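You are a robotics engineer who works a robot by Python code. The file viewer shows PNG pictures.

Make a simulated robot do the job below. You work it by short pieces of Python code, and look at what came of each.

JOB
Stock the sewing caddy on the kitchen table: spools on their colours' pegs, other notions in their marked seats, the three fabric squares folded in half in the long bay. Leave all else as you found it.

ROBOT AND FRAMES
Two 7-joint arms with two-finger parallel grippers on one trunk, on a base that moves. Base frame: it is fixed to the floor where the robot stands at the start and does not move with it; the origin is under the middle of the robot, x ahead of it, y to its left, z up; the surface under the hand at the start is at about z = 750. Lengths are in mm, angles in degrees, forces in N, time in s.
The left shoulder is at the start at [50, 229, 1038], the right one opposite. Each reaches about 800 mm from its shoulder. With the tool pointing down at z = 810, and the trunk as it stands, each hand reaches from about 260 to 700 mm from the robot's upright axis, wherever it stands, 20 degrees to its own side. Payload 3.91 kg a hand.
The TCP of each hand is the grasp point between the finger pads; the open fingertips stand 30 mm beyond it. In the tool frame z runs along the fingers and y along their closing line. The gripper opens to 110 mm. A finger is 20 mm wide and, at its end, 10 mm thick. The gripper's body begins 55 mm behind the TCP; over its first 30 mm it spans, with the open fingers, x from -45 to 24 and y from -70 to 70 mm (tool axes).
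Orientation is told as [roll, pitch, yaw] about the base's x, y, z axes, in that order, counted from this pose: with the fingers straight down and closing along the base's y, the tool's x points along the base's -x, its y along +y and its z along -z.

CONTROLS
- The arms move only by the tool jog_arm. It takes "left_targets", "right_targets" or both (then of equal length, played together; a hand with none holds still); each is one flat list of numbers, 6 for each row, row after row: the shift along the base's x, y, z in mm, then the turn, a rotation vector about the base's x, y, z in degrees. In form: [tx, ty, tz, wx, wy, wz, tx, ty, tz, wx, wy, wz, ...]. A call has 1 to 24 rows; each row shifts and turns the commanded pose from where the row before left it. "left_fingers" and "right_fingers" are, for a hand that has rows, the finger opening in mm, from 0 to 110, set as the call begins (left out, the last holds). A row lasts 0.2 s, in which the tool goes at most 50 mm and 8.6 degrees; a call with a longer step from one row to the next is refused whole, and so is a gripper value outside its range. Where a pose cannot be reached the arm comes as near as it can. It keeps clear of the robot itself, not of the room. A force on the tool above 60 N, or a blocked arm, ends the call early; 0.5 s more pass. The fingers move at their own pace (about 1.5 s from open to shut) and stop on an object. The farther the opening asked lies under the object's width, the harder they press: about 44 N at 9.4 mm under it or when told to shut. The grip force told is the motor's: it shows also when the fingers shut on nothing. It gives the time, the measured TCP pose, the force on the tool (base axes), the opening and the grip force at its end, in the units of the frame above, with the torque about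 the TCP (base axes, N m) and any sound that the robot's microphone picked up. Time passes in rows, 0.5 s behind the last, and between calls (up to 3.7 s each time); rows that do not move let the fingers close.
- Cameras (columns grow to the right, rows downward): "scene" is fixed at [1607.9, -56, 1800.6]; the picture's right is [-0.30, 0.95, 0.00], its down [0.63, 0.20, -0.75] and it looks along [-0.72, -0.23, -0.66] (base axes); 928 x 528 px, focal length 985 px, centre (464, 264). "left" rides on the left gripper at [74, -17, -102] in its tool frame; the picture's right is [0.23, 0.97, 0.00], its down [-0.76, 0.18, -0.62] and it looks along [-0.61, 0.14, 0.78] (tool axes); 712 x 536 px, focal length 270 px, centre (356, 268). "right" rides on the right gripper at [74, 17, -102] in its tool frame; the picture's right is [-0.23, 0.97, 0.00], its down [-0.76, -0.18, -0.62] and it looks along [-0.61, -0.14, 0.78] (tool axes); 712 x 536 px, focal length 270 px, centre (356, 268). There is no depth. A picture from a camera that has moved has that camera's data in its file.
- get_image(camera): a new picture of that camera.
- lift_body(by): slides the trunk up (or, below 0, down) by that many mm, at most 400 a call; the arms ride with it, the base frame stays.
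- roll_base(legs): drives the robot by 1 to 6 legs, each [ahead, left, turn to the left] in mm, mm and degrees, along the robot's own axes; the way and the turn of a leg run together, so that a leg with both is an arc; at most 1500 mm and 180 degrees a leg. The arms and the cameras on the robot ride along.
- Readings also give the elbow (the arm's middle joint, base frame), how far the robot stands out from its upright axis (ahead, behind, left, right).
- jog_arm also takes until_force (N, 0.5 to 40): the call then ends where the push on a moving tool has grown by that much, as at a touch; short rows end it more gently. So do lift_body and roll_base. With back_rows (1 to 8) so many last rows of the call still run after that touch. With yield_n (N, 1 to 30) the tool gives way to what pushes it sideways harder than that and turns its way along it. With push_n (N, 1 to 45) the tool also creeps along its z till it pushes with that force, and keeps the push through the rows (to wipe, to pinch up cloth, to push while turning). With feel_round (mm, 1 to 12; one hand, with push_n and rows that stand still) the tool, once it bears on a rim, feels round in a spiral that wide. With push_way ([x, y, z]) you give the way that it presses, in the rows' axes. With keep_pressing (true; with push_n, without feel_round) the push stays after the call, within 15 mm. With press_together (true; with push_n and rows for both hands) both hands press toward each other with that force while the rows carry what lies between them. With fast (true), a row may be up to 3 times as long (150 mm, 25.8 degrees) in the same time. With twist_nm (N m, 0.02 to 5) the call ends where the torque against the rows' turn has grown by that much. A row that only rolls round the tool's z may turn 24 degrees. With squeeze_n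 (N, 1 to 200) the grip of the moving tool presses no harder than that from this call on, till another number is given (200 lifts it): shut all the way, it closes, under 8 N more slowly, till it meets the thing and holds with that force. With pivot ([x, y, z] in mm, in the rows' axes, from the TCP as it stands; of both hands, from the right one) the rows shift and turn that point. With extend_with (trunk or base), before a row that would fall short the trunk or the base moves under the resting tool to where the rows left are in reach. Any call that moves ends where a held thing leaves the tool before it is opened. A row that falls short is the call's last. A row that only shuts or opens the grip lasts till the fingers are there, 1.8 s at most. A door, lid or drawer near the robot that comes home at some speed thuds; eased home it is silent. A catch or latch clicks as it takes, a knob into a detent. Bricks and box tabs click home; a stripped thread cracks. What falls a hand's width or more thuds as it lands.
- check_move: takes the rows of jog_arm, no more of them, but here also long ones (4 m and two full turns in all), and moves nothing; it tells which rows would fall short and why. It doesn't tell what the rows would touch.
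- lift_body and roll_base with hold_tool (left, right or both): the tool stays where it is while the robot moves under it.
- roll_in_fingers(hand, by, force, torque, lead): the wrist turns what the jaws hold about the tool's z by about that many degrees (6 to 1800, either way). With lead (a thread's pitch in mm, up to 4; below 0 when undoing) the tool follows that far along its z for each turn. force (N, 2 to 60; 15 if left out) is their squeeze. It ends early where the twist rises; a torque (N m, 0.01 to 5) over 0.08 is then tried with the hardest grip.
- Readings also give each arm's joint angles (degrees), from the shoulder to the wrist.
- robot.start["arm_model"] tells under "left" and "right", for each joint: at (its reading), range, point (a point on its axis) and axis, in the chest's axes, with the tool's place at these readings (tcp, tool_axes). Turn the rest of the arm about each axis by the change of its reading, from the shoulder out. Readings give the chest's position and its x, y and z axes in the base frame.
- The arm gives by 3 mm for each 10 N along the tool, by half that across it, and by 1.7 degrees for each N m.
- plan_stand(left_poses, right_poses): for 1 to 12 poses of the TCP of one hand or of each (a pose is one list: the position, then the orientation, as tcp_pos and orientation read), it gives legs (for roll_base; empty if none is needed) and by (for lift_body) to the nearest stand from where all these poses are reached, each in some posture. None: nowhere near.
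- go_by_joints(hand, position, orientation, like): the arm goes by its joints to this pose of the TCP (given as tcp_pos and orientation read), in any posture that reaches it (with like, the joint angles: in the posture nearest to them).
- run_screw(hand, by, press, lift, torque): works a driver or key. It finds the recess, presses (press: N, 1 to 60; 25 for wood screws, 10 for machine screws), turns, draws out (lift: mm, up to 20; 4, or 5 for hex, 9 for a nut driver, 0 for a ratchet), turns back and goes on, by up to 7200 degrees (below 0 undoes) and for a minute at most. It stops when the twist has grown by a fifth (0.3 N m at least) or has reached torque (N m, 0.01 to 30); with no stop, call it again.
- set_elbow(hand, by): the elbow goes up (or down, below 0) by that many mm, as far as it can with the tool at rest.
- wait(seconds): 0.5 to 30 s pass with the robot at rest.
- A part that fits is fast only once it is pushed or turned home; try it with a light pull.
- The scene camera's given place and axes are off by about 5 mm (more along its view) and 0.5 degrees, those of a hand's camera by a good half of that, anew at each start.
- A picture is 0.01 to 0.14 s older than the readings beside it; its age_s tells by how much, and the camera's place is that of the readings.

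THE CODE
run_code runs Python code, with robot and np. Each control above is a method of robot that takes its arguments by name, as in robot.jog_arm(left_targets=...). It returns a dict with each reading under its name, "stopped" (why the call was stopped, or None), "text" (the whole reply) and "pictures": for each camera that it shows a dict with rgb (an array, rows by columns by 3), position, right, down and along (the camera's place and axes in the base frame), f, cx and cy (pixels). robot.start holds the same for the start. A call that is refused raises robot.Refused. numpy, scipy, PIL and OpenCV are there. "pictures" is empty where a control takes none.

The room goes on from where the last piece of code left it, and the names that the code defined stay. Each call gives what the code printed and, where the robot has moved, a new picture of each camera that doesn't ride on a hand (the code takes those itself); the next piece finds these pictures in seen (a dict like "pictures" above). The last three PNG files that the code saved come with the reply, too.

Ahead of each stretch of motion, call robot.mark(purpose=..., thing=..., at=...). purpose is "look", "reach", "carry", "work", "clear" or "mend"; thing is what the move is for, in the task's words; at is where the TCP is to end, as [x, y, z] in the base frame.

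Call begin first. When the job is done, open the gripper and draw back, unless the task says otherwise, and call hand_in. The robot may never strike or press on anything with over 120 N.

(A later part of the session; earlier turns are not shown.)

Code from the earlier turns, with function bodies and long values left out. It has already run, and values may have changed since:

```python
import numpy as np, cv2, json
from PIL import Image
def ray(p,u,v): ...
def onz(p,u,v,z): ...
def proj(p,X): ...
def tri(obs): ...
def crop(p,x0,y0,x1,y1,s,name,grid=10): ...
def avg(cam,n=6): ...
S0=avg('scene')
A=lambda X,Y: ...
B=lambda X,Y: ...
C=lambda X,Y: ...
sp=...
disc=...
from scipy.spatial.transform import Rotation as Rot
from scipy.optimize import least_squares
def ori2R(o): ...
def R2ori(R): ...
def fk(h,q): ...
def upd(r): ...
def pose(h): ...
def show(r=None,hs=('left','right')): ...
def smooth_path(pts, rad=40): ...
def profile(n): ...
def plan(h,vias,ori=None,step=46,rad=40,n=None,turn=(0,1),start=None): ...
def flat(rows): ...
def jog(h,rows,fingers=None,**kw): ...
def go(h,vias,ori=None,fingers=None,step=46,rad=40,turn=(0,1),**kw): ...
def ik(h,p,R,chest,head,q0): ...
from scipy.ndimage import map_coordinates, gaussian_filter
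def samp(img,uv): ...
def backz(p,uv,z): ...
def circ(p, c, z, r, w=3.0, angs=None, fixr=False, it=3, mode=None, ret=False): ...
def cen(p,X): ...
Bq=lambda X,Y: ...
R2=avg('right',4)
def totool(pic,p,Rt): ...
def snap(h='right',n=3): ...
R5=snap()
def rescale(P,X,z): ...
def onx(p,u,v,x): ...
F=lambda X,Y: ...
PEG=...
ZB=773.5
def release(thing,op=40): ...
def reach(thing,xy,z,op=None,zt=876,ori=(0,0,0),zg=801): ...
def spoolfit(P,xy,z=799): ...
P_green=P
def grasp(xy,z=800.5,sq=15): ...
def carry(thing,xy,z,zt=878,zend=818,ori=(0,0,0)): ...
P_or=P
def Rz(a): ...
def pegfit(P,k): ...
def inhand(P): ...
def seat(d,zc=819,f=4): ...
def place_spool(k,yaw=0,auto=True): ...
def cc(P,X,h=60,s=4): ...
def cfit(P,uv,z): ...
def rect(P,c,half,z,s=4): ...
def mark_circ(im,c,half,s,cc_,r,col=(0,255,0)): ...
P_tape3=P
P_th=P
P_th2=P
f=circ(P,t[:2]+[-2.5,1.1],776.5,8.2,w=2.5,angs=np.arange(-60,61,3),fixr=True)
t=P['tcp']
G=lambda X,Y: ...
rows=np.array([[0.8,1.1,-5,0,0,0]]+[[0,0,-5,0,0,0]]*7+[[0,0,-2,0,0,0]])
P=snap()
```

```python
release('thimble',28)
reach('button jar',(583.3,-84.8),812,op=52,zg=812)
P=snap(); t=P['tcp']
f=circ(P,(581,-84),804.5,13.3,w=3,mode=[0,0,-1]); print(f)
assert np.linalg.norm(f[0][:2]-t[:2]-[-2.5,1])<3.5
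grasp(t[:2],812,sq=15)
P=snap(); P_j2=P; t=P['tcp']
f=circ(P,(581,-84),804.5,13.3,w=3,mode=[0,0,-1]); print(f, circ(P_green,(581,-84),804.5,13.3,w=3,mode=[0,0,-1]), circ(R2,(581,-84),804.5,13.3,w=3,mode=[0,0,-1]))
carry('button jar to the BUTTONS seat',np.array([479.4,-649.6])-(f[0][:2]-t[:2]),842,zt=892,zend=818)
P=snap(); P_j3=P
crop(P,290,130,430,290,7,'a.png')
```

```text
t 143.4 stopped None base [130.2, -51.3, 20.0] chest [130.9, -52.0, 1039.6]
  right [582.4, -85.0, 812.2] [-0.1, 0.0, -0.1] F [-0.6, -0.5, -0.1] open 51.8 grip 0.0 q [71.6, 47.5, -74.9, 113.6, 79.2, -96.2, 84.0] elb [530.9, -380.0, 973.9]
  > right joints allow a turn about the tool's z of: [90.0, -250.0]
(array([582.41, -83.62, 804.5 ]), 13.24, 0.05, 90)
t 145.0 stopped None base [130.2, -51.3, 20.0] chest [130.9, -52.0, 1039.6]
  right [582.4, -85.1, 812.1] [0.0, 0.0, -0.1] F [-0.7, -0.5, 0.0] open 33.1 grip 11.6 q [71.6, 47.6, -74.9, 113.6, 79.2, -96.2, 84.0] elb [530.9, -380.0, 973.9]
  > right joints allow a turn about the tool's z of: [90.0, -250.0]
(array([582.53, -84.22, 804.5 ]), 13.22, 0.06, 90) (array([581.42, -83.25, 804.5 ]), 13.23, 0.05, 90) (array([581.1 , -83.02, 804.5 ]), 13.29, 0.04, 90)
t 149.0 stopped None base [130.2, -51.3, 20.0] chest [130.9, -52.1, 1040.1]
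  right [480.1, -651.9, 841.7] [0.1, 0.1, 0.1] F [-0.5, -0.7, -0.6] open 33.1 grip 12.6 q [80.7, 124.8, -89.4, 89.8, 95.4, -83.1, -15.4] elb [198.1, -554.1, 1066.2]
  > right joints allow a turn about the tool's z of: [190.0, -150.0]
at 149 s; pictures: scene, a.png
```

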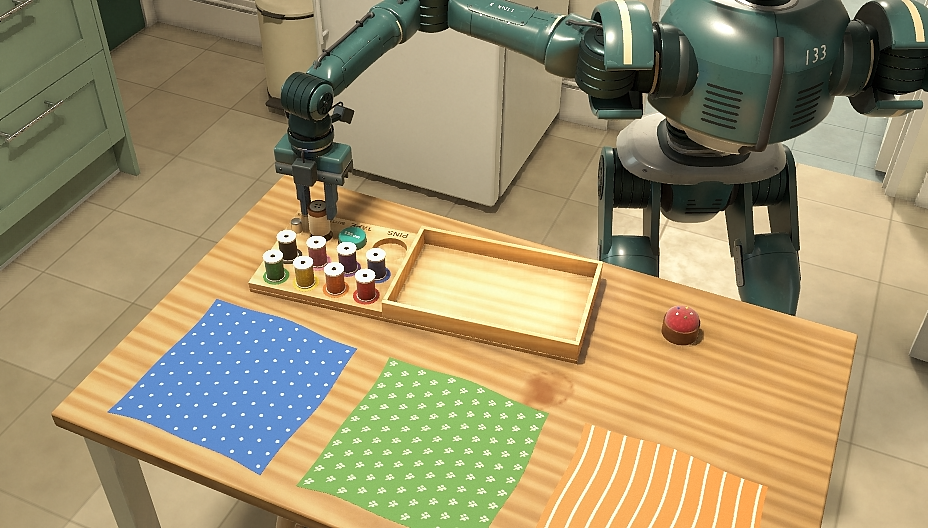

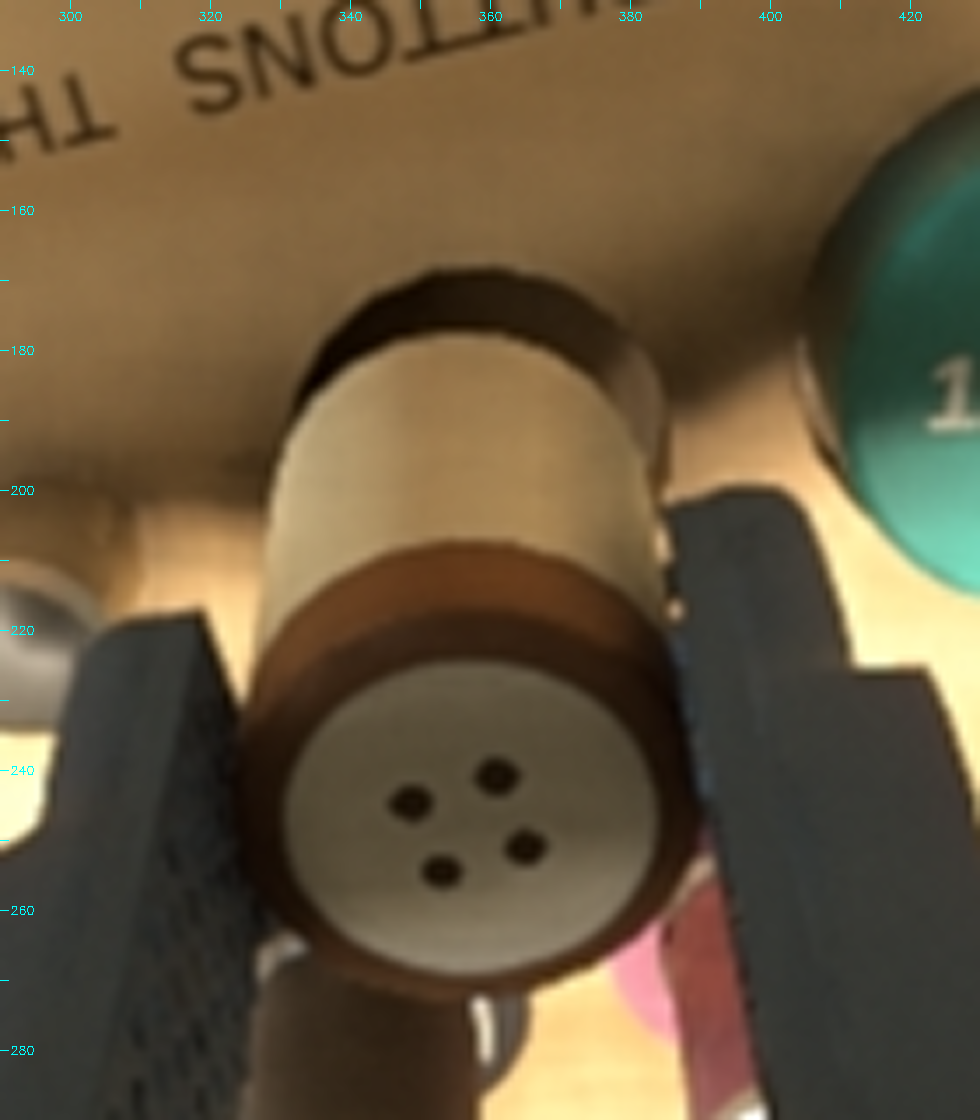

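```python
t=P['tcp']
print('top',circ(P,t[:2]+[0,1],t[2]-7.6,13.25,w=2,mode=[0,0,-1]))
for dz in (54,56,58): print(dz,circ(P,t[:2]+[0,1],t[2]-dz,17,w=2,mode=[-1,-1,-1],angs=np.arange(115,246,2)))
s=circ(P,(479.5,-650),ZB,18.2,w=2,mode=[1,1,1],angs=np.arange(115,246,2)); print('seat',s,circ(P,(479.5,-650),ZB,18.25,w=2,mode=[1,1,1],angs=np.arange(115,246,2),fixr=True))
```

```text
top (array([ 480.11, -650.91,  834.1 ]), 13.21, 0.05, 90)
54 (array([ 478.13, -651.12,  787.7 ]), 16.61, 0.04, 66)
56 (array([ 479.04, -651.33,  785.7 ]), 16.82, 0.05, 66)
58 (array([ 479.96, -651.53,  783.7 ]), 17.03, 0.05, 66)
seat (array([ 479.63, -649.65,  773.5 ]), 18.45, 0.09, 61) (array([ 479.4 , -649.64,  773.5 ]), 18.25, 0.07, 61)
at 149 s; pictures: none, as the robot has not moved
```

```python
rows=np.array([[-0.3,1.6,-2,0,0,0],[0,0,-3,0,0,0]]+[[0,0,-4.2,0,0,0]]*5)
r=jog('right',rows,until_force=4); show(hs=['right'])
P=snap(); crop(P,290,130,430,290,4,'a.png',0)
if r['right_tcp_pos'][2]<822:
    release('button jar',41)
    reach('pincushion',(510.3,-62.9),836,op=76,ori=(0,0,60),zg=798)
    P=snap(); P_pc=P
    Image.fromarray(P['rgb']).resize((1424,1072),Image.LANCZOS).save('r.png')
```

```text
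t 151.2 stopped stopped in row 7 (right hand): the force on the tool changed by as much as was asked; the commanded pose now lies on the row's line, as far along as the tool got base [130.2, -51.3, 20.0] chest [130.9, -52.0, 1040.1]
  right [479.4, -649.8, 819.1] [0.0, 0.0, 0.1] F [-0.3, -0.8, 0.3] open 33.1 grip 12.3 q [81.0, 124.5, -93.4, 90.2, 95.1, -79.2, -15.0] elb [200.0, -554.8, 1064.1]
  > right joints allow a turn about the tool's z of: [190.0, -150.0]
  > stopped in row 7 (right hand): the force on the tool changed by as much as was asked; the commanded pose now lies on the row's line, as far along as the tool got
t 155.7 stopped None base [130.2, -51.3, 20.0] chest [130.9, -52.0, 1039.4]
  right [510.5, -63.1, 835.8] [0.1, 0.0, 59.8] F [-0.3, -0.5, -0.1] open 76.1 grip 0.1 q [76.2, 43.9, -77.7, 125.2, 83.5, -97.7, 40.0] elb [541.9, -359.9, 986.9]
  > right joints allow a turn about the tool's z of: [130.0, -210.0]
at 156 s; pictures: scene, a.png, r.png
```

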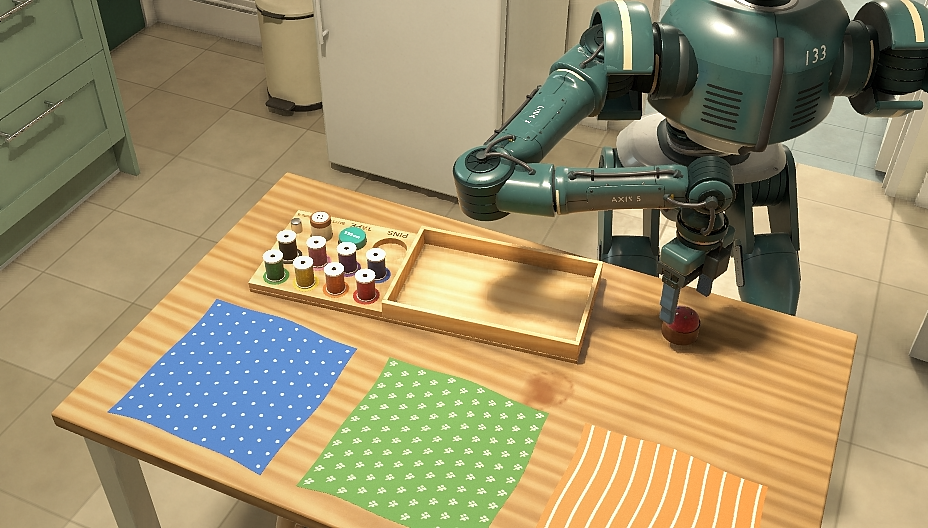

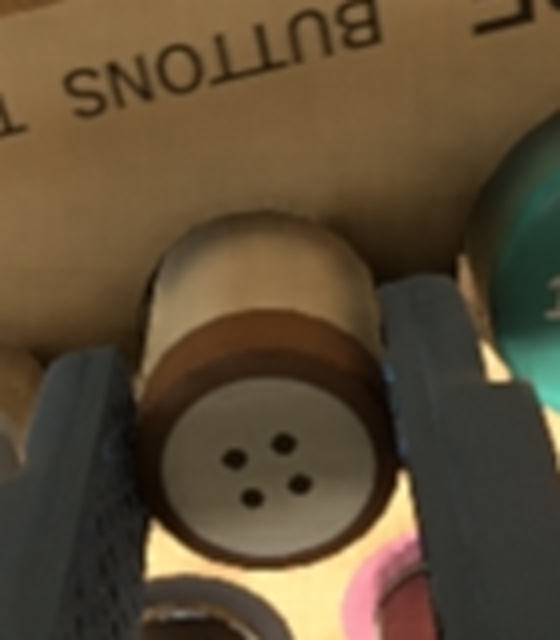

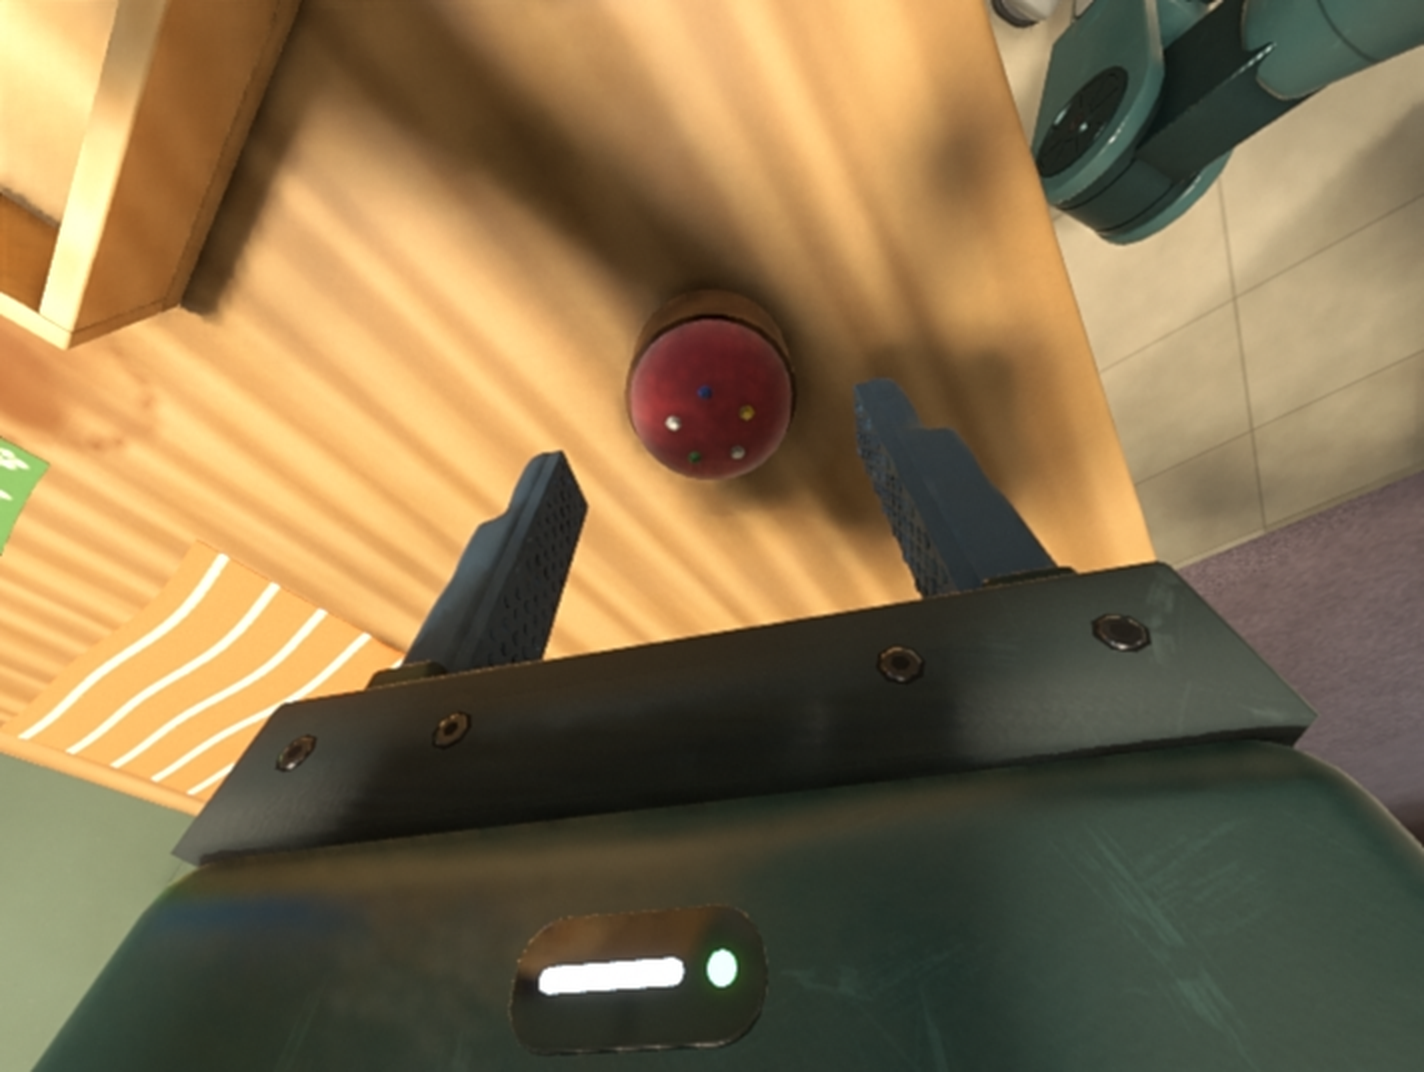

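```python
pp=backz(P,np.array([(747,412),(704,392),(738,453),(672,423),(695,457)])/2,797.65); print(pp,pp.mean(0))
cpc=pp.mean(0)[:2]-(Rz(60)@np.array([-2.0,1.1,0]))[:2]; print(cpc)
go('right',[(*cpc,820),(*cpc,798)],[0,0,60],step=22,rad=10)
r=jog('right',np.zeros((1,6)),fingers=0,squeeze_n=20); show(hs=['right'])
P=snap(); P_pc2=P; t=P['tcp']
b=circ(P,pp.mean(0),756,27,w=3,angs=np.arange(125,236,2)+60); print(b)
e=np.array([-2.8,0.45,0]); off=(Rz(60)@e-e)[:2]
carry('pincushion to the PINS seat',np.array([478.4,-532.0])+off-(Rz(60)@np.array([-2.0,1.1,0]))[:2],826,zt=878,zend=805,ori=(0,0,60))
P=snap(); P_pc3=P
crop(P,240,100,480,300,6,'a.png'); crop(P_pc2,280,130,440,300,6,'b.png')
```

```text
[[497.62 -61.58 797.65]
 [502.34 -74.21 797.65]
 [508.22 -53.44 797.65]
 [515.49 -73.73 797.65]
 [518.49 -61.24 797.65]] [508.43 -64.84 797.65]
[510.38 -63.66]
t 158.3 stopped None base [130.2, -51.3, 20.0] chest [130.9, -52.0, 1039.4]
  right [510.5, -63.6, 798.1] [0.1, 0.0, 60.3] F [-0.7, -0.3, -0.2] open 52.6 grip 16.5 q [72.0, 44.1, -80.7, 124.4, 77.5, -94.3, 38.4] elb [537.0, -362.9, 970.0]
  > right joints allow a turn about the tool's z of: [140.0, -210.0]
(array([508.69, -65.51, 756.  ]), 26.75, 0.07, 55)
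t 161.7 stopped None base [130.2, -51.3, 20.0] chest [130.9, -52.2, 1041.0]
  right [481.3, -534.6, 825.7] [0.0, -0.3, 60.1] F [-0.2, -0.6, -0.6] open 52.6 grip 17.1 q [79.6, 127.3, -90.8, 114.5, 92.2, -79.0, -53.1] elb [186.1, -551.0, 1072.0]
  > right joints allow a turn about the tool's z of: [220.0, -120.0]
at 162 s; pictures: scene, a.png, b.png
```

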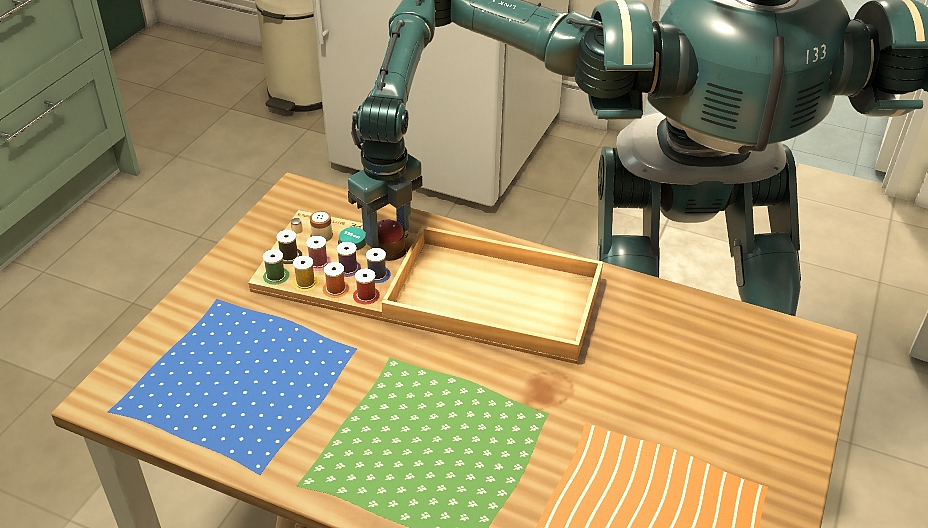

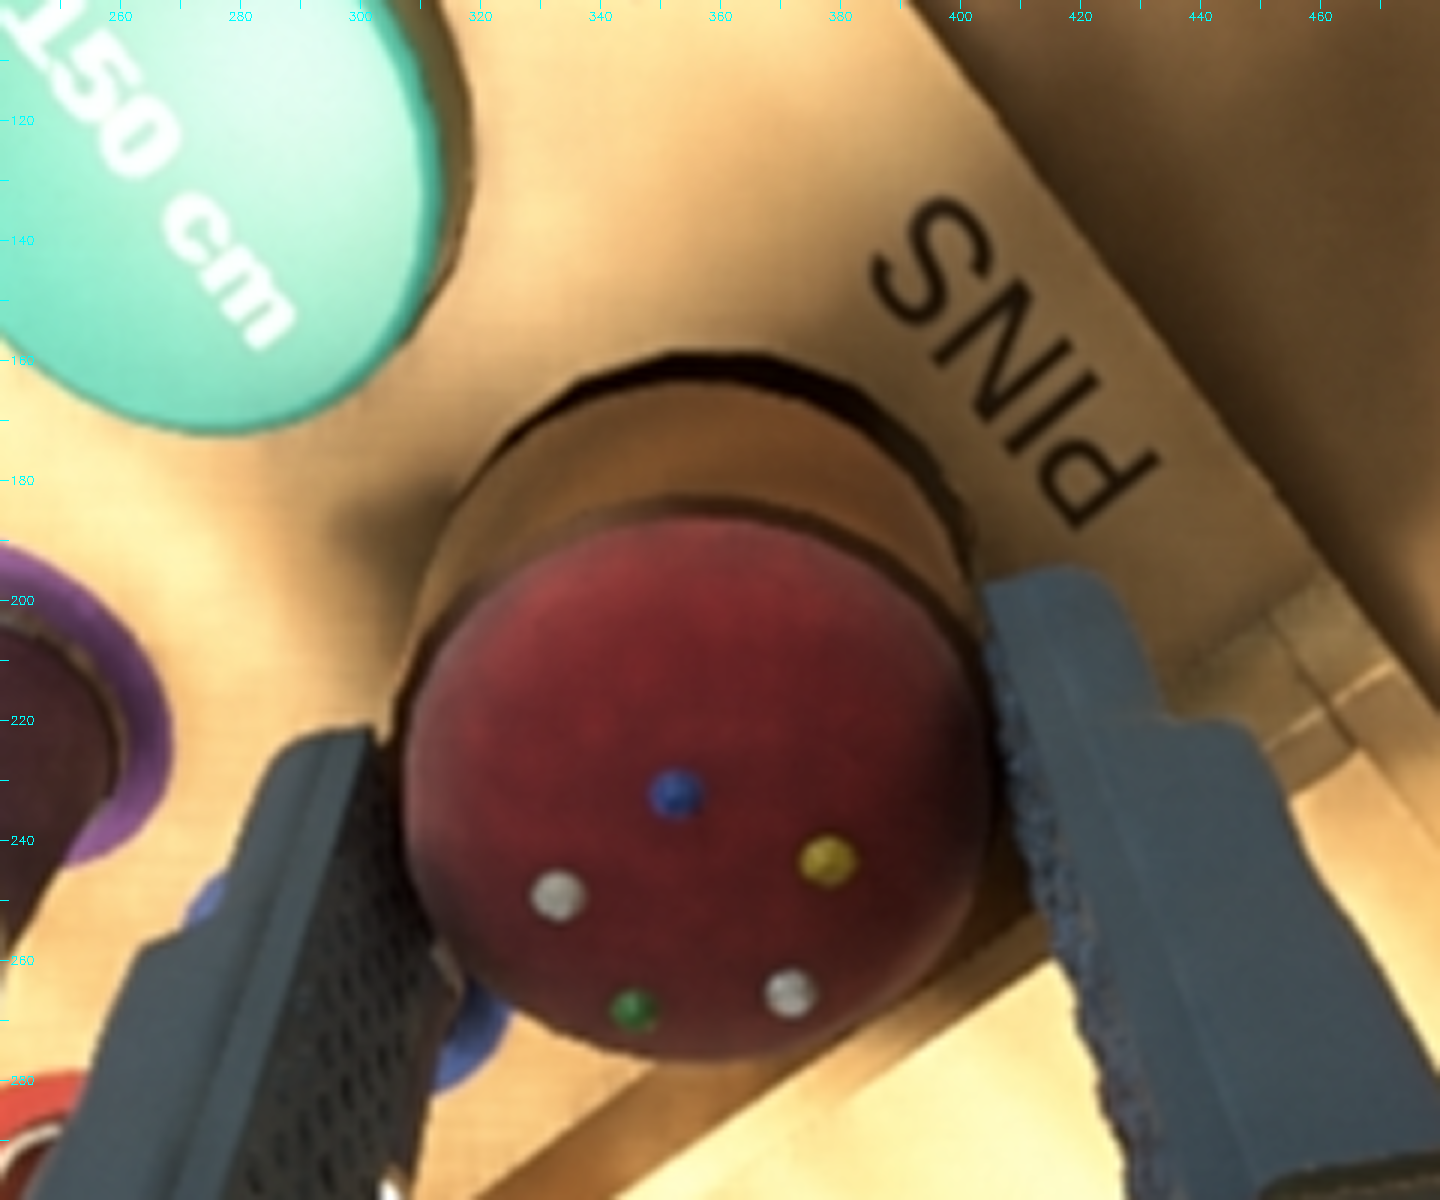

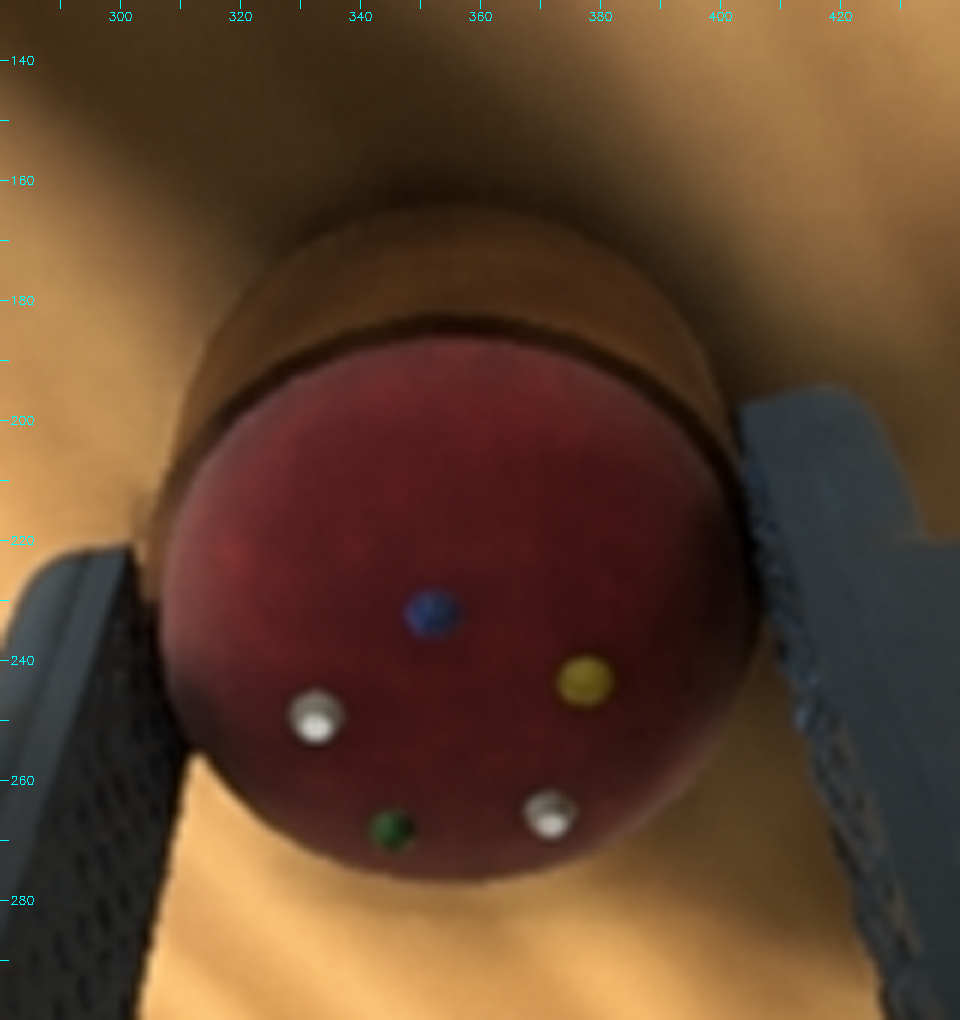

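```python
t=P['tcp']; an=np.arange(135,226,2)+60
for dz in (42,43,44): print(dz,circ(P,t[:2]+[-1.8,-1.9],t[2]-dz,27,w=1.5,mode=[-1,-1,-1],angs=an),circ(P,t[:2]+[-1.8,-1.9],t[2]-dz,27,w=1.5,mode=[-1,-1,-1],angs=an,fixr=True))
print('seat',circ(P,(479.3,-535),ZB,28.3,w=1.5,mode=[1,1,1],angs=an),circ(P,(479.3,-535),ZB,28.3,w=1.5,mode=[1,1,1],angs=an,fixr=True))
H=lambda X,Y:(240+X/6,100+Y/6)
pp=backz(P,np.array([H(828,860),H(677,796),H(791,993),H(558,896),H(634,1011)]),t[2]-0.45); print(pp.mean(0))
# tie by the PINS label, seen together with the whole seat earlier
a=rect(P_tape3,(460,-535),35,ZB,8); b=rect(P,(460,-535),35,ZB,8)
Image.fromarray(np.hstack([a,b])).save('a.png')
ga=cv2.cvtColor(a,cv2.COLOR_RGB2GRAY).astype(np.float32); gb=cv2.cvtColor(b,cv2.COLOR_RGB2GRAY).astype(np.float32)
ga=ga/gaussian_filter(ga,14); gb=gb/gaussian_filter(gb,14)
tm=ga[380:480,120:400]; m=cv2.matchTemplate(gb,tm,cv2.TM_CCOEFF_NORMED); i=np.unravel_index(m.argmax(),m.shape); print(m.max(),'shift',-(i[0]-380)/8,-(i[1]-120)/8, 'seat then',np.array([478.52,-531.57])+[-(i[0]-380)/8,-(i[1]-120)/8])
```

```text
42 (array([ 478.64, -537.13,  783.7 ]), 25.96, 0.04, 46) (array([ 479.27, -536.18,  783.7 ]), 27.0, 0.1, 46)
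43 (array([ 478.98, -536.77,  782.7 ]), 26.14, 0.04, 46) (array([ 479.51, -536.  ,  782.7 ]), 27.0, 0.08, 46)
44 (array([ 479.3 , -536.42,  781.7 ]), 26.3, 0.04, 46) (array([ 479.76, -535.81,  781.7 ]), 27.0, 0.08, 46)
seat (array([ 479.95, -533.43,  773.5 ]), 29.09, 0.09, 45) (array([ 479.48, -534.18,  773.5 ]), 28.3, 0.09, 46)
[ 479.66 -535.9   825.25]
0.98820466 shift 0.75 -2.5 seat then [ 479.27 -534.07]
at 162 s; pictures: a.png
```

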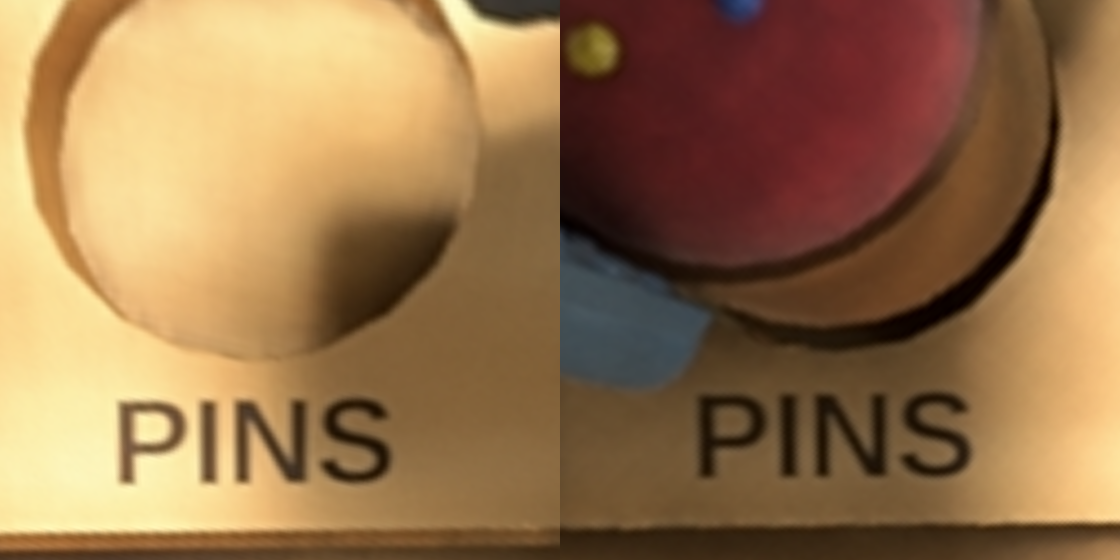

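```python
rows=np.array([[-0.1,1.8,-1.5,0,0,0],[0,0,-3,0,0,0]]+[[0,0,-4.0,0,0,0]]*5)
r=jog('right',rows,until_force=4); show(hs=['right'])
P=snap(); crop(P,240,100,480,300,4,'a.png',0)
```

```text
t 163.8 stopped stopped in row 7 (right hand): the force on the tool changed by as much as was asked; the commanded pose now lies on the row's line, as far along as the tool got base [130.2, -51.3, 20.0] chest [130.9, -52.1, 1040.9]
  right [481.2, -532.1, 805.5] [0.0, -0.3, 60.1] F [-0.2, -0.7, -0.9] open 52.6 grip 16.8 q [79.0, 126.4, -94.2, 114.5, 90.8, -75.2, -52.3] elb [191.0, -552.0, 1070.9]
  > right joints allow a turn about the tool's z of: [220.0, -120.0]
  > stopped in row 7 (right hand): the force on the tool changed by as much as was asked; the commanded pose now lies on the row's line, as far along as the tool got
at 164 s; pictures: scene, a.png
```

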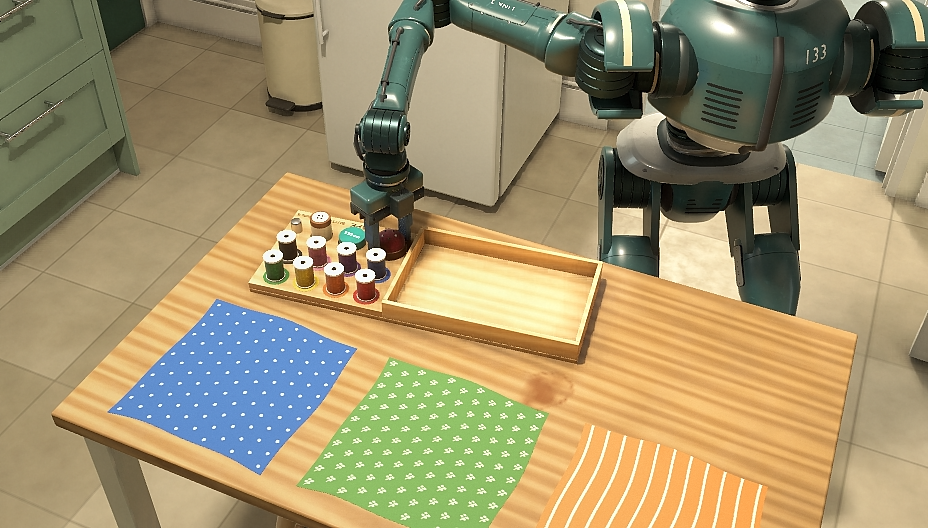

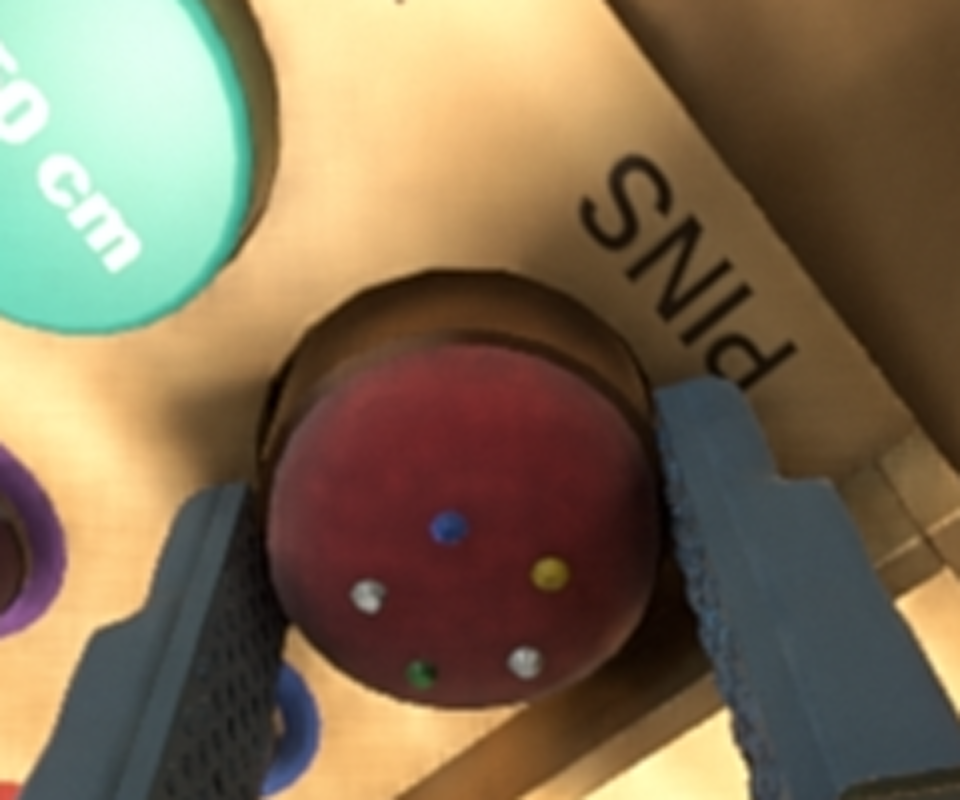

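```python
E0=np.array([2.8,-0.8,0])  # hand camera bias at yaw 0
pts=[];uvs=[]
for k,X in dict(pink=(646.4,-158.6),green=(588.8,-158.1),orange=(701.4,-112.5),red=(594.5,11.1),blue=(705.6,74.8),black=(525.6,30),yellow=(515.4,110.8),purple=(501.7,-147)).items():
    pts.append(np.array([*X,798.0])+E0); uvs.append(proj(S0,circ(S0,onz(S0,*sp[k],790),790,15,mode=[0,0,-1])[0]))
for k in PEG:
    pts.append(np.array([PEG[k][0]+0.4,PEG[k][1]-0.7,774])+E0); uvs.append(proj(S0,circ(S0,onz(S0,*disc[k],772),772,20)[0]))
pts=np.array(pts);uvs=np.array(uvs)
def camfix(P,x):
    q=dict(P); R=Rot.from_rotvec(x[3:],degrees=True).as_matrix(); q['position']=P['position']+x[:3]
    for k in ['right','down','along']: q[k]=R@P[k]
    return q
s=least_squares(lambda x:np.concatenate([(proj(camfix(S0,x),pts)-uvs).ravel()/0.7,x[:3]/8,x[3:]/0.7]),np.zeros(6)); XS=s.x; print(XS,np.abs(proj(camfix(S0,XS),pts)-uvs).max())
def scene(n=4): return camfix(avg('scene',n),XS)
SC=camfix(S0,XS)
def rectg(P,x0,x1,y0,y1,z,s=2,g=20):
    xs=x1-(np.arange(int((x1-x0)*s))+0.5)/s; ys=y1-(np.arange(int((y1-y0)*s))+0.5)/s
    X=np.stack([xs[:,None]+0*ys[None],ys[None]+0*xs[:,None],np.full((len(xs),len(ys)),float(z))],-1)
    uv=proj(P,X).astype(np.float32)-0.5; im=cv2.remap(P['rgb'],uv[...,0],uv[...,1],cv2.INTER_CUBIC).copy()
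    for x in range(int(np.ceil(x0/g))*g,int(x1),g):
        Y=int((x1-x)*s); cv2.line(im,(0,Y),(8,Y),(0,0,0),1); cv2.putText(im,str(x),(10,Y+4),0,0.4,(0,0,0),1)
    for y in range(int(np.ceil(y0/g))*g,int(y1),g):
        Xp=int((y1-y)*s); cv2.line(im,(Xp,0),(Xp,8),(0,0,0),1); cv2.putText(im,str(y),(Xp-14,20),0,0.4,(0,0,0),1)
    return im
Image.fromarray(rectg(SC,280,1080,-900,220,756,1.5,50)).save('a.png')
Image.fromarray(rectg(P_or,690,1050,-230,130,757,3,20)).save('b.png')
for n,uv in dict(t1=(287,173),t2=(857,336),t3=(52,414),b1=(217,299),b2=(357,349),b3=(261,475),b4=(108,412),g1=(390,357),g2=(548,414),g4=(297,486),o1=(585,424),o2=(768,486)).items():
    print(n,onz(SC,*uv,756))
for n,xy in dict(nr=(328,84),nl=(1365,291),fl=(1230,760),fr=(108,511)).items(): print('bay inner top',n,onz(SC,*Bq(*xy),798))
for z in (760,763,766): print(z,onz(SC,*Bq(331,172),z),onz(SC,*Bq(1343,372),z))
```

```text
[ -2.64 -15.71  -2.68   0.55   0.22  -0.25] 1.2436641186817496
t1 [ 319.31 -791.25  756.  ]
t2 [435.41 192.11 756.  ]
t3 [ 929.12 -857.61  756.  ]
b1 [ 654.69 -753.25  756.  ]
b2 [ 688.21 -508.21  756.  ]
b3 [ 935.25 -541.81  756.  ]
b4 [ 902.92 -787.21  756.  ]
g1 [ 688.57 -456.66  756.  ]
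g2 [ 723.25 -212.85  756.  ]
g4 [ 936.93 -490.52  756.  ]
o1 [ 725.11 -160.75  756.  ]
o2 [754.02  84.71 756.  ]
bay inner top nr [ 443.01 -487.02  798.  ]
bay inner top nl [ 440.84 -204.85  798.  ]
bay inner top fl [ 617.43 -201.8   798.  ]
bay inner top fr [ 617.98 -484.39  798.  ]
760 [ 434.75 -489.62  760.  ] [ 430.51 -208.99  760.  ]
763 [ 438.13 -488.41  763.  ] [ 433.9 -208.6  763. ]
766 [ 441.51 -487.21  766.  ] [ 437.3 -208.2  766. ]
at 164 s; pictures: a.png, b.png
```

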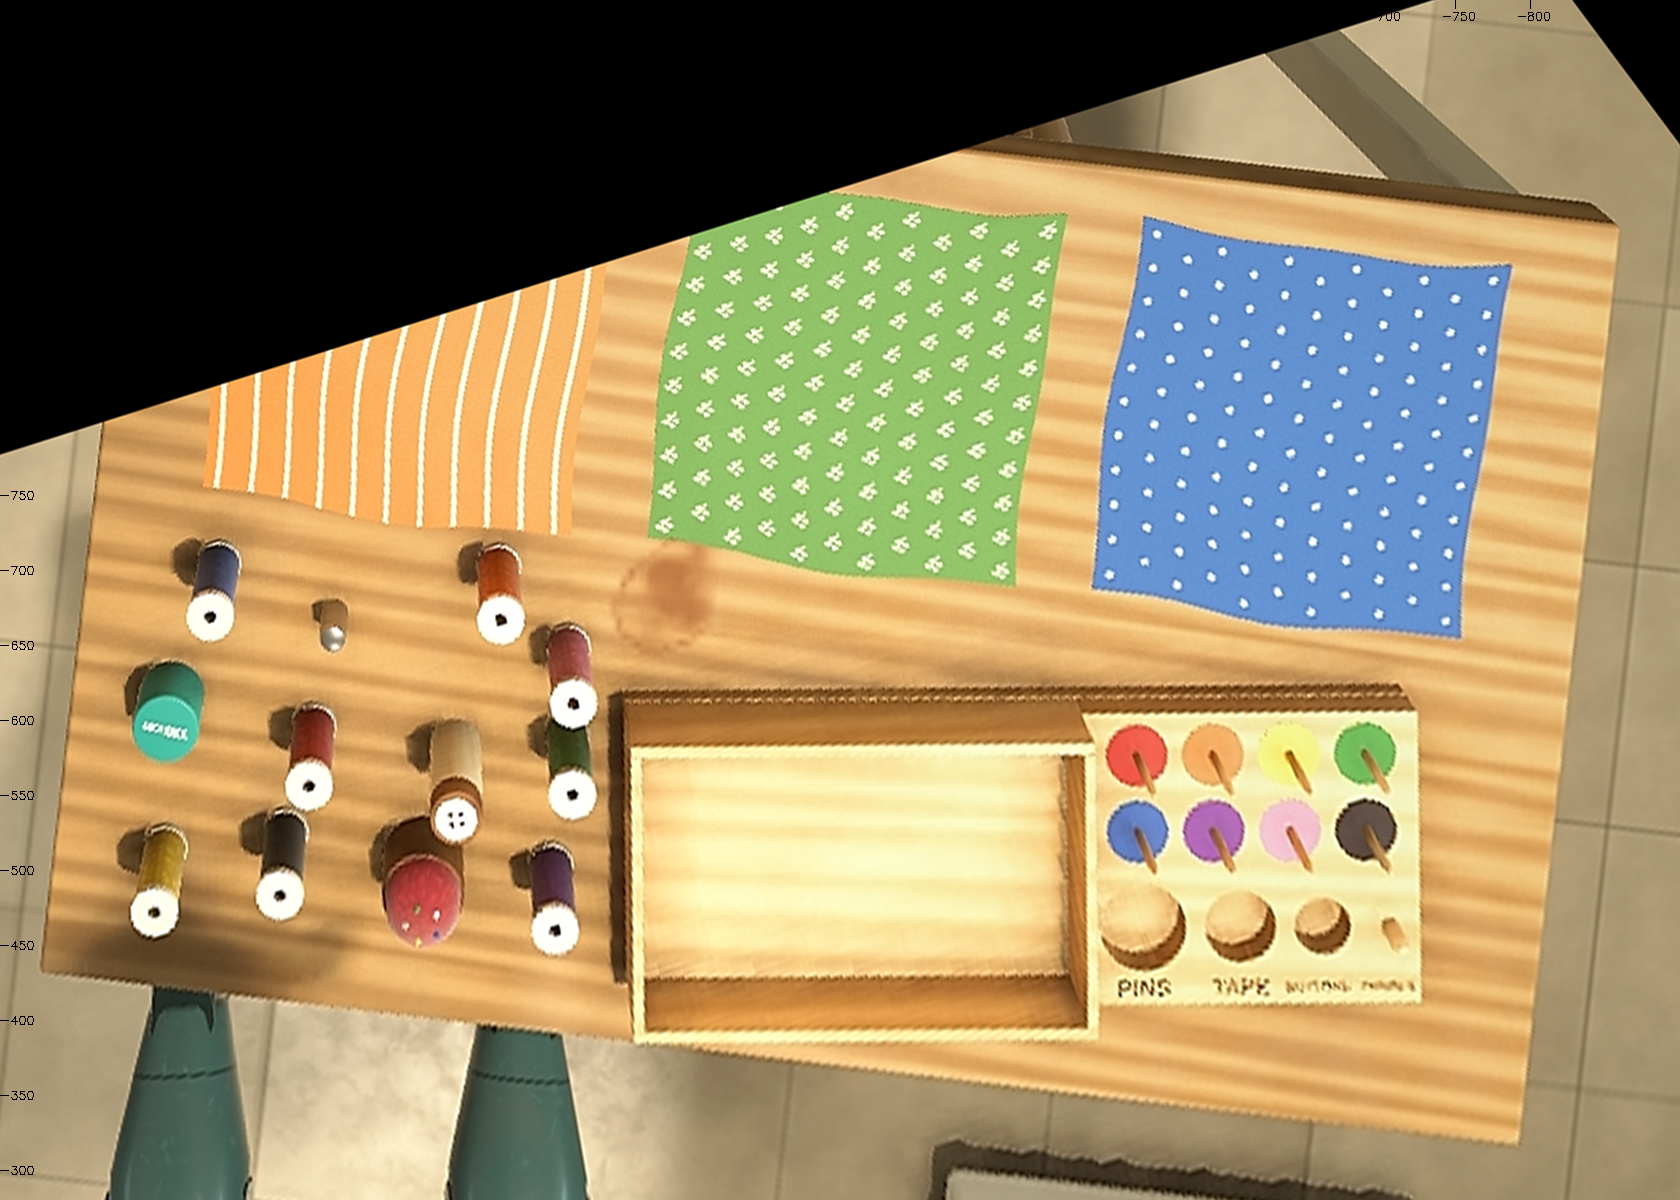

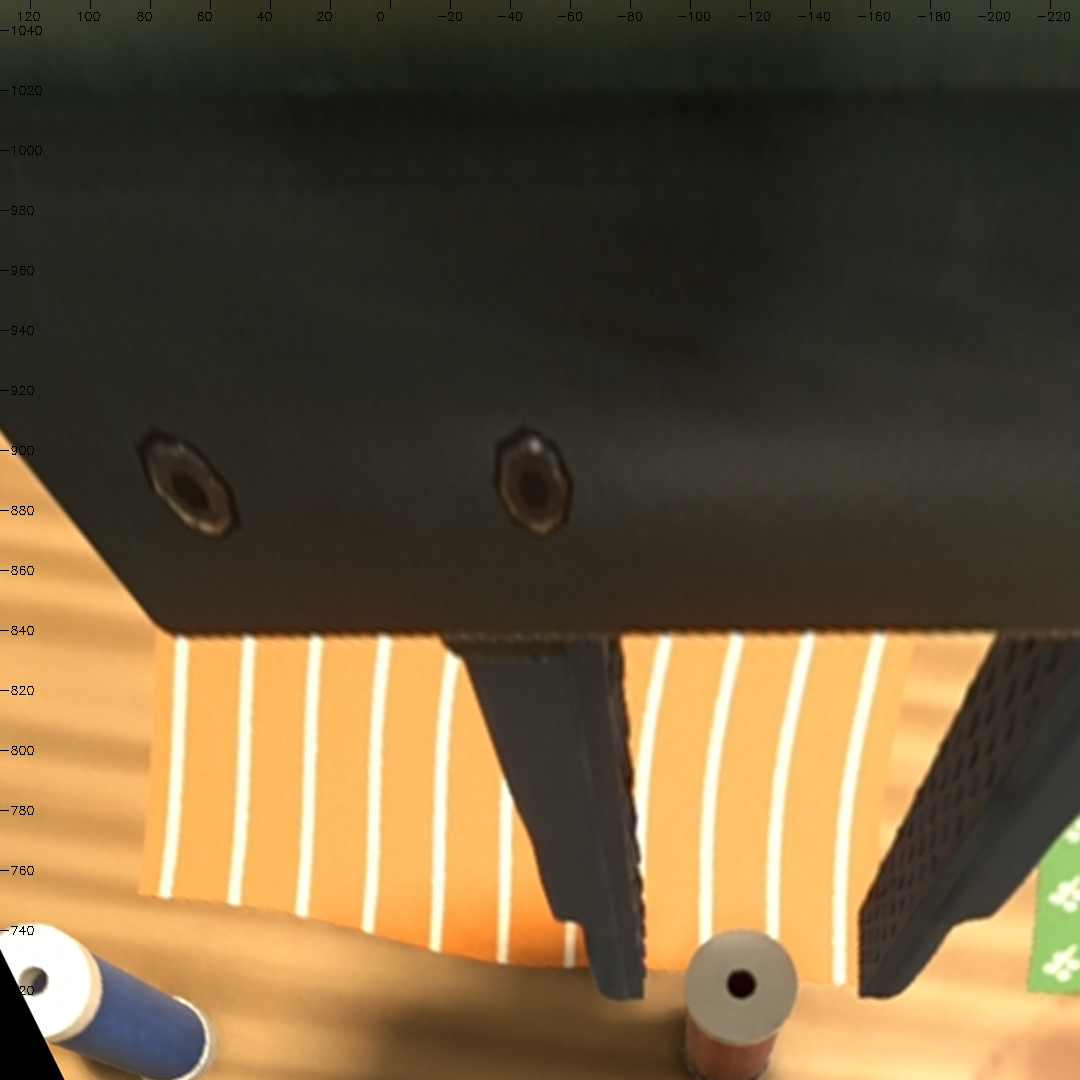

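```python
bp=np.array([130.9,-52.1,0]); 
for uv in [(1085,127),(1120,243),(1040,160),(1015,12)]:
    print(uv,[ (Rz(-20)@(onz(P_pc,uv[0]/2,uv[1]/2,z)-bp)).round() for z in (600,500,400,300,100)])
# scene: same robot features from start and now
S1=scene()
def virt(P,b,h):
    q=dict(P); q['position']=Rz(-h)@(P['position']-np.array([*b,0]))
    for k in ['right','down','along']: q[k]=Rz(-h)@P[k]
    return q
Va=virt(SC,(-0.4,0.1),0); Vb=virt(S1,(130.9,-52.1),20)
crop(S1,580,0,860,340,4,'a.png',20)
def stand_test(b,h,dz,poses):
    ch=np.array([*b,1039+dz])
    for hnd,p,o in poses:
        q0=np.array([90,50,-83,90,85,-90,-30.]) if hnd=='right' else np.array([90,50,-83,90,-85,90,30.])
        q,e,el=ik(hnd,p,o if np.shape(o)==(3,3) else ori2R(o),ch,h,q0); print('  ',hnd,p,q.round(),round(e,1),el.round())
for b,h,dz in [((175,-50),-7,0),((175,-50),-7,100)]:
    print(b,h,dz); stand_test(b,h,dz,[('left',(775,62,786),(0,0,-97)),('right',(750,-142,786),(0,0,83)),('left',(730,62,1040),(0,0,-97)),('right',(700,-142,1040),(0,0,83))])
for b,h,dz in [((145,-310),-7,0),((145,-310),-7,100)]:
    print(b,h,dz); stand_test(b,h,dz,[('left',(743,-235,786),(0,0,-97)),('right',(715,-440,786),(0,0,83)),('left',(466,-242,1030),(0,0,-90)),('right',(466,-446,1030),(0,0,90)),('left',(466,-242,800),(0,0,-90)),('right',(466,-446,800),(0,0,90))])
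```

```text
(1085, 127) [array([208.,  -3., 600.]), array([186.,  48., 500.]), array([163.,  98., 400.]), array([140., 149., 300.]), array([ 95., 250., 100.])]
(1120, 243) [array([236.,  58., 600.]), array([221., 127., 500.]), array([207., 195., 400.]), array([192., 264., 300.]), array([163., 401., 100.])]
(1040, 160) [array([228., -12., 600.]), array([212.,  36., 500.]), array([195.,  83., 400.]), array([178., 131., 300.]), array([144., 227., 100.])]
(1015, 12) [array([194., -66., 600.]), array([167., -34., 500.]), array([140.,  -2., 400.]), array([113.,  30., 300.]), array([ 58.,  94., 100.])]
(175, -50) -7 0
   left (775, 62, 786) [ 82.  27. -88.  64. -95.  85. 128.] 0.0 [ 548.  258. 1002.]
   right (750, -142, 786) [ 82.   2. -88.  47.  83. -86. -45.] 0.0 [ 503. -312.  998.]
   left (730, 62, 1040) [110.  28. -88.  69. -77. 107. 133.] 0.0 [ 531.  267. 1137.]
   right (700, -142, 1040) [ 106.    6.  -79.   56.   96. -109.  -37.] 0.0 [ 490. -332. 1128.]
(175, -50) -7 100
   left (775, 62, 786) [  73.   23.  -90.   56. -100.   76.  124.] 0.0 [ 543.  238. 1052.]
   right (750, -142, 786) [ 73.  -3. -90.  35.  80. -77. -50.] 0.0 [ 494. -282. 1049.]
   left (730, 62, 1040) [ 99.  33. -88.  78. -84.  99. 136.] 0.0 [ 537.  288. 1183.]
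   right (700, -142, 1040) [  96.   10.  -82.   67.   92. -100.  -33.] 0.0 [ 496. -356. 1175.]
(145, -310) -7 0
   left (743, -235, 786) [ 83.  22. -89.  62. -95.  86. 130.] 0.0 [ 525.  -29. 1001.]
   right (715, -440, 786) [ 82.   9. -88.  54.  83. -86. -45.] 0.0 [ 467. -609.  998.]
   left (466, -242, 1030) [ 146.   34. -114.  120.  -45.   80.  169.] 0.0 [ 395.   48. 1258.]
   right (466, -446, 1030) [ 109.   33.  -75.  115.  116. -105.  -10.] 0.0 [ 400. -726. 1133.]
   left (466, -242, 800) [ 133.   12. -144.  126.  -59.   38.  169.] 29.9 [ 460.  -63. 1237.]
   right (466, -446, 800) [ 81.  36. -90. 125.  80. -89.  -8.] 0.0 [ 403. -740.  996.]
(145, -310) -7 100
   left (743, -235, 786) [  73.   18.  -90.   53. -100.   76.  126.] 0.0 [ 518.  -50. 1051.]
   right (715, -440, 786) [ 73.   4. -91.  44.  80. -77. -50.] 0.0 [ 461. -584. 1049.]
   left (466, -242, 1030) [ 147.   25. -131.  129.  -50.   57.  169.] 0.0 [ 402.    9. 1373.]
   right (466, -446, 1030) [ 97.  35. -81. 123. 102. -98.  -8.] 0.0 [ 406. -737. 1176.]
   left (466, -242, 800) [  33.   32.  -61.  124. -134.  107.  169.] 0.0 [396.  41. 917.]
   right (466, -446, 800) [ 69.  35. -97. 118.  65. -82. -11.] 0.0 [ 392. -733. 1040.]
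at 164 s; pictures: a.png
```

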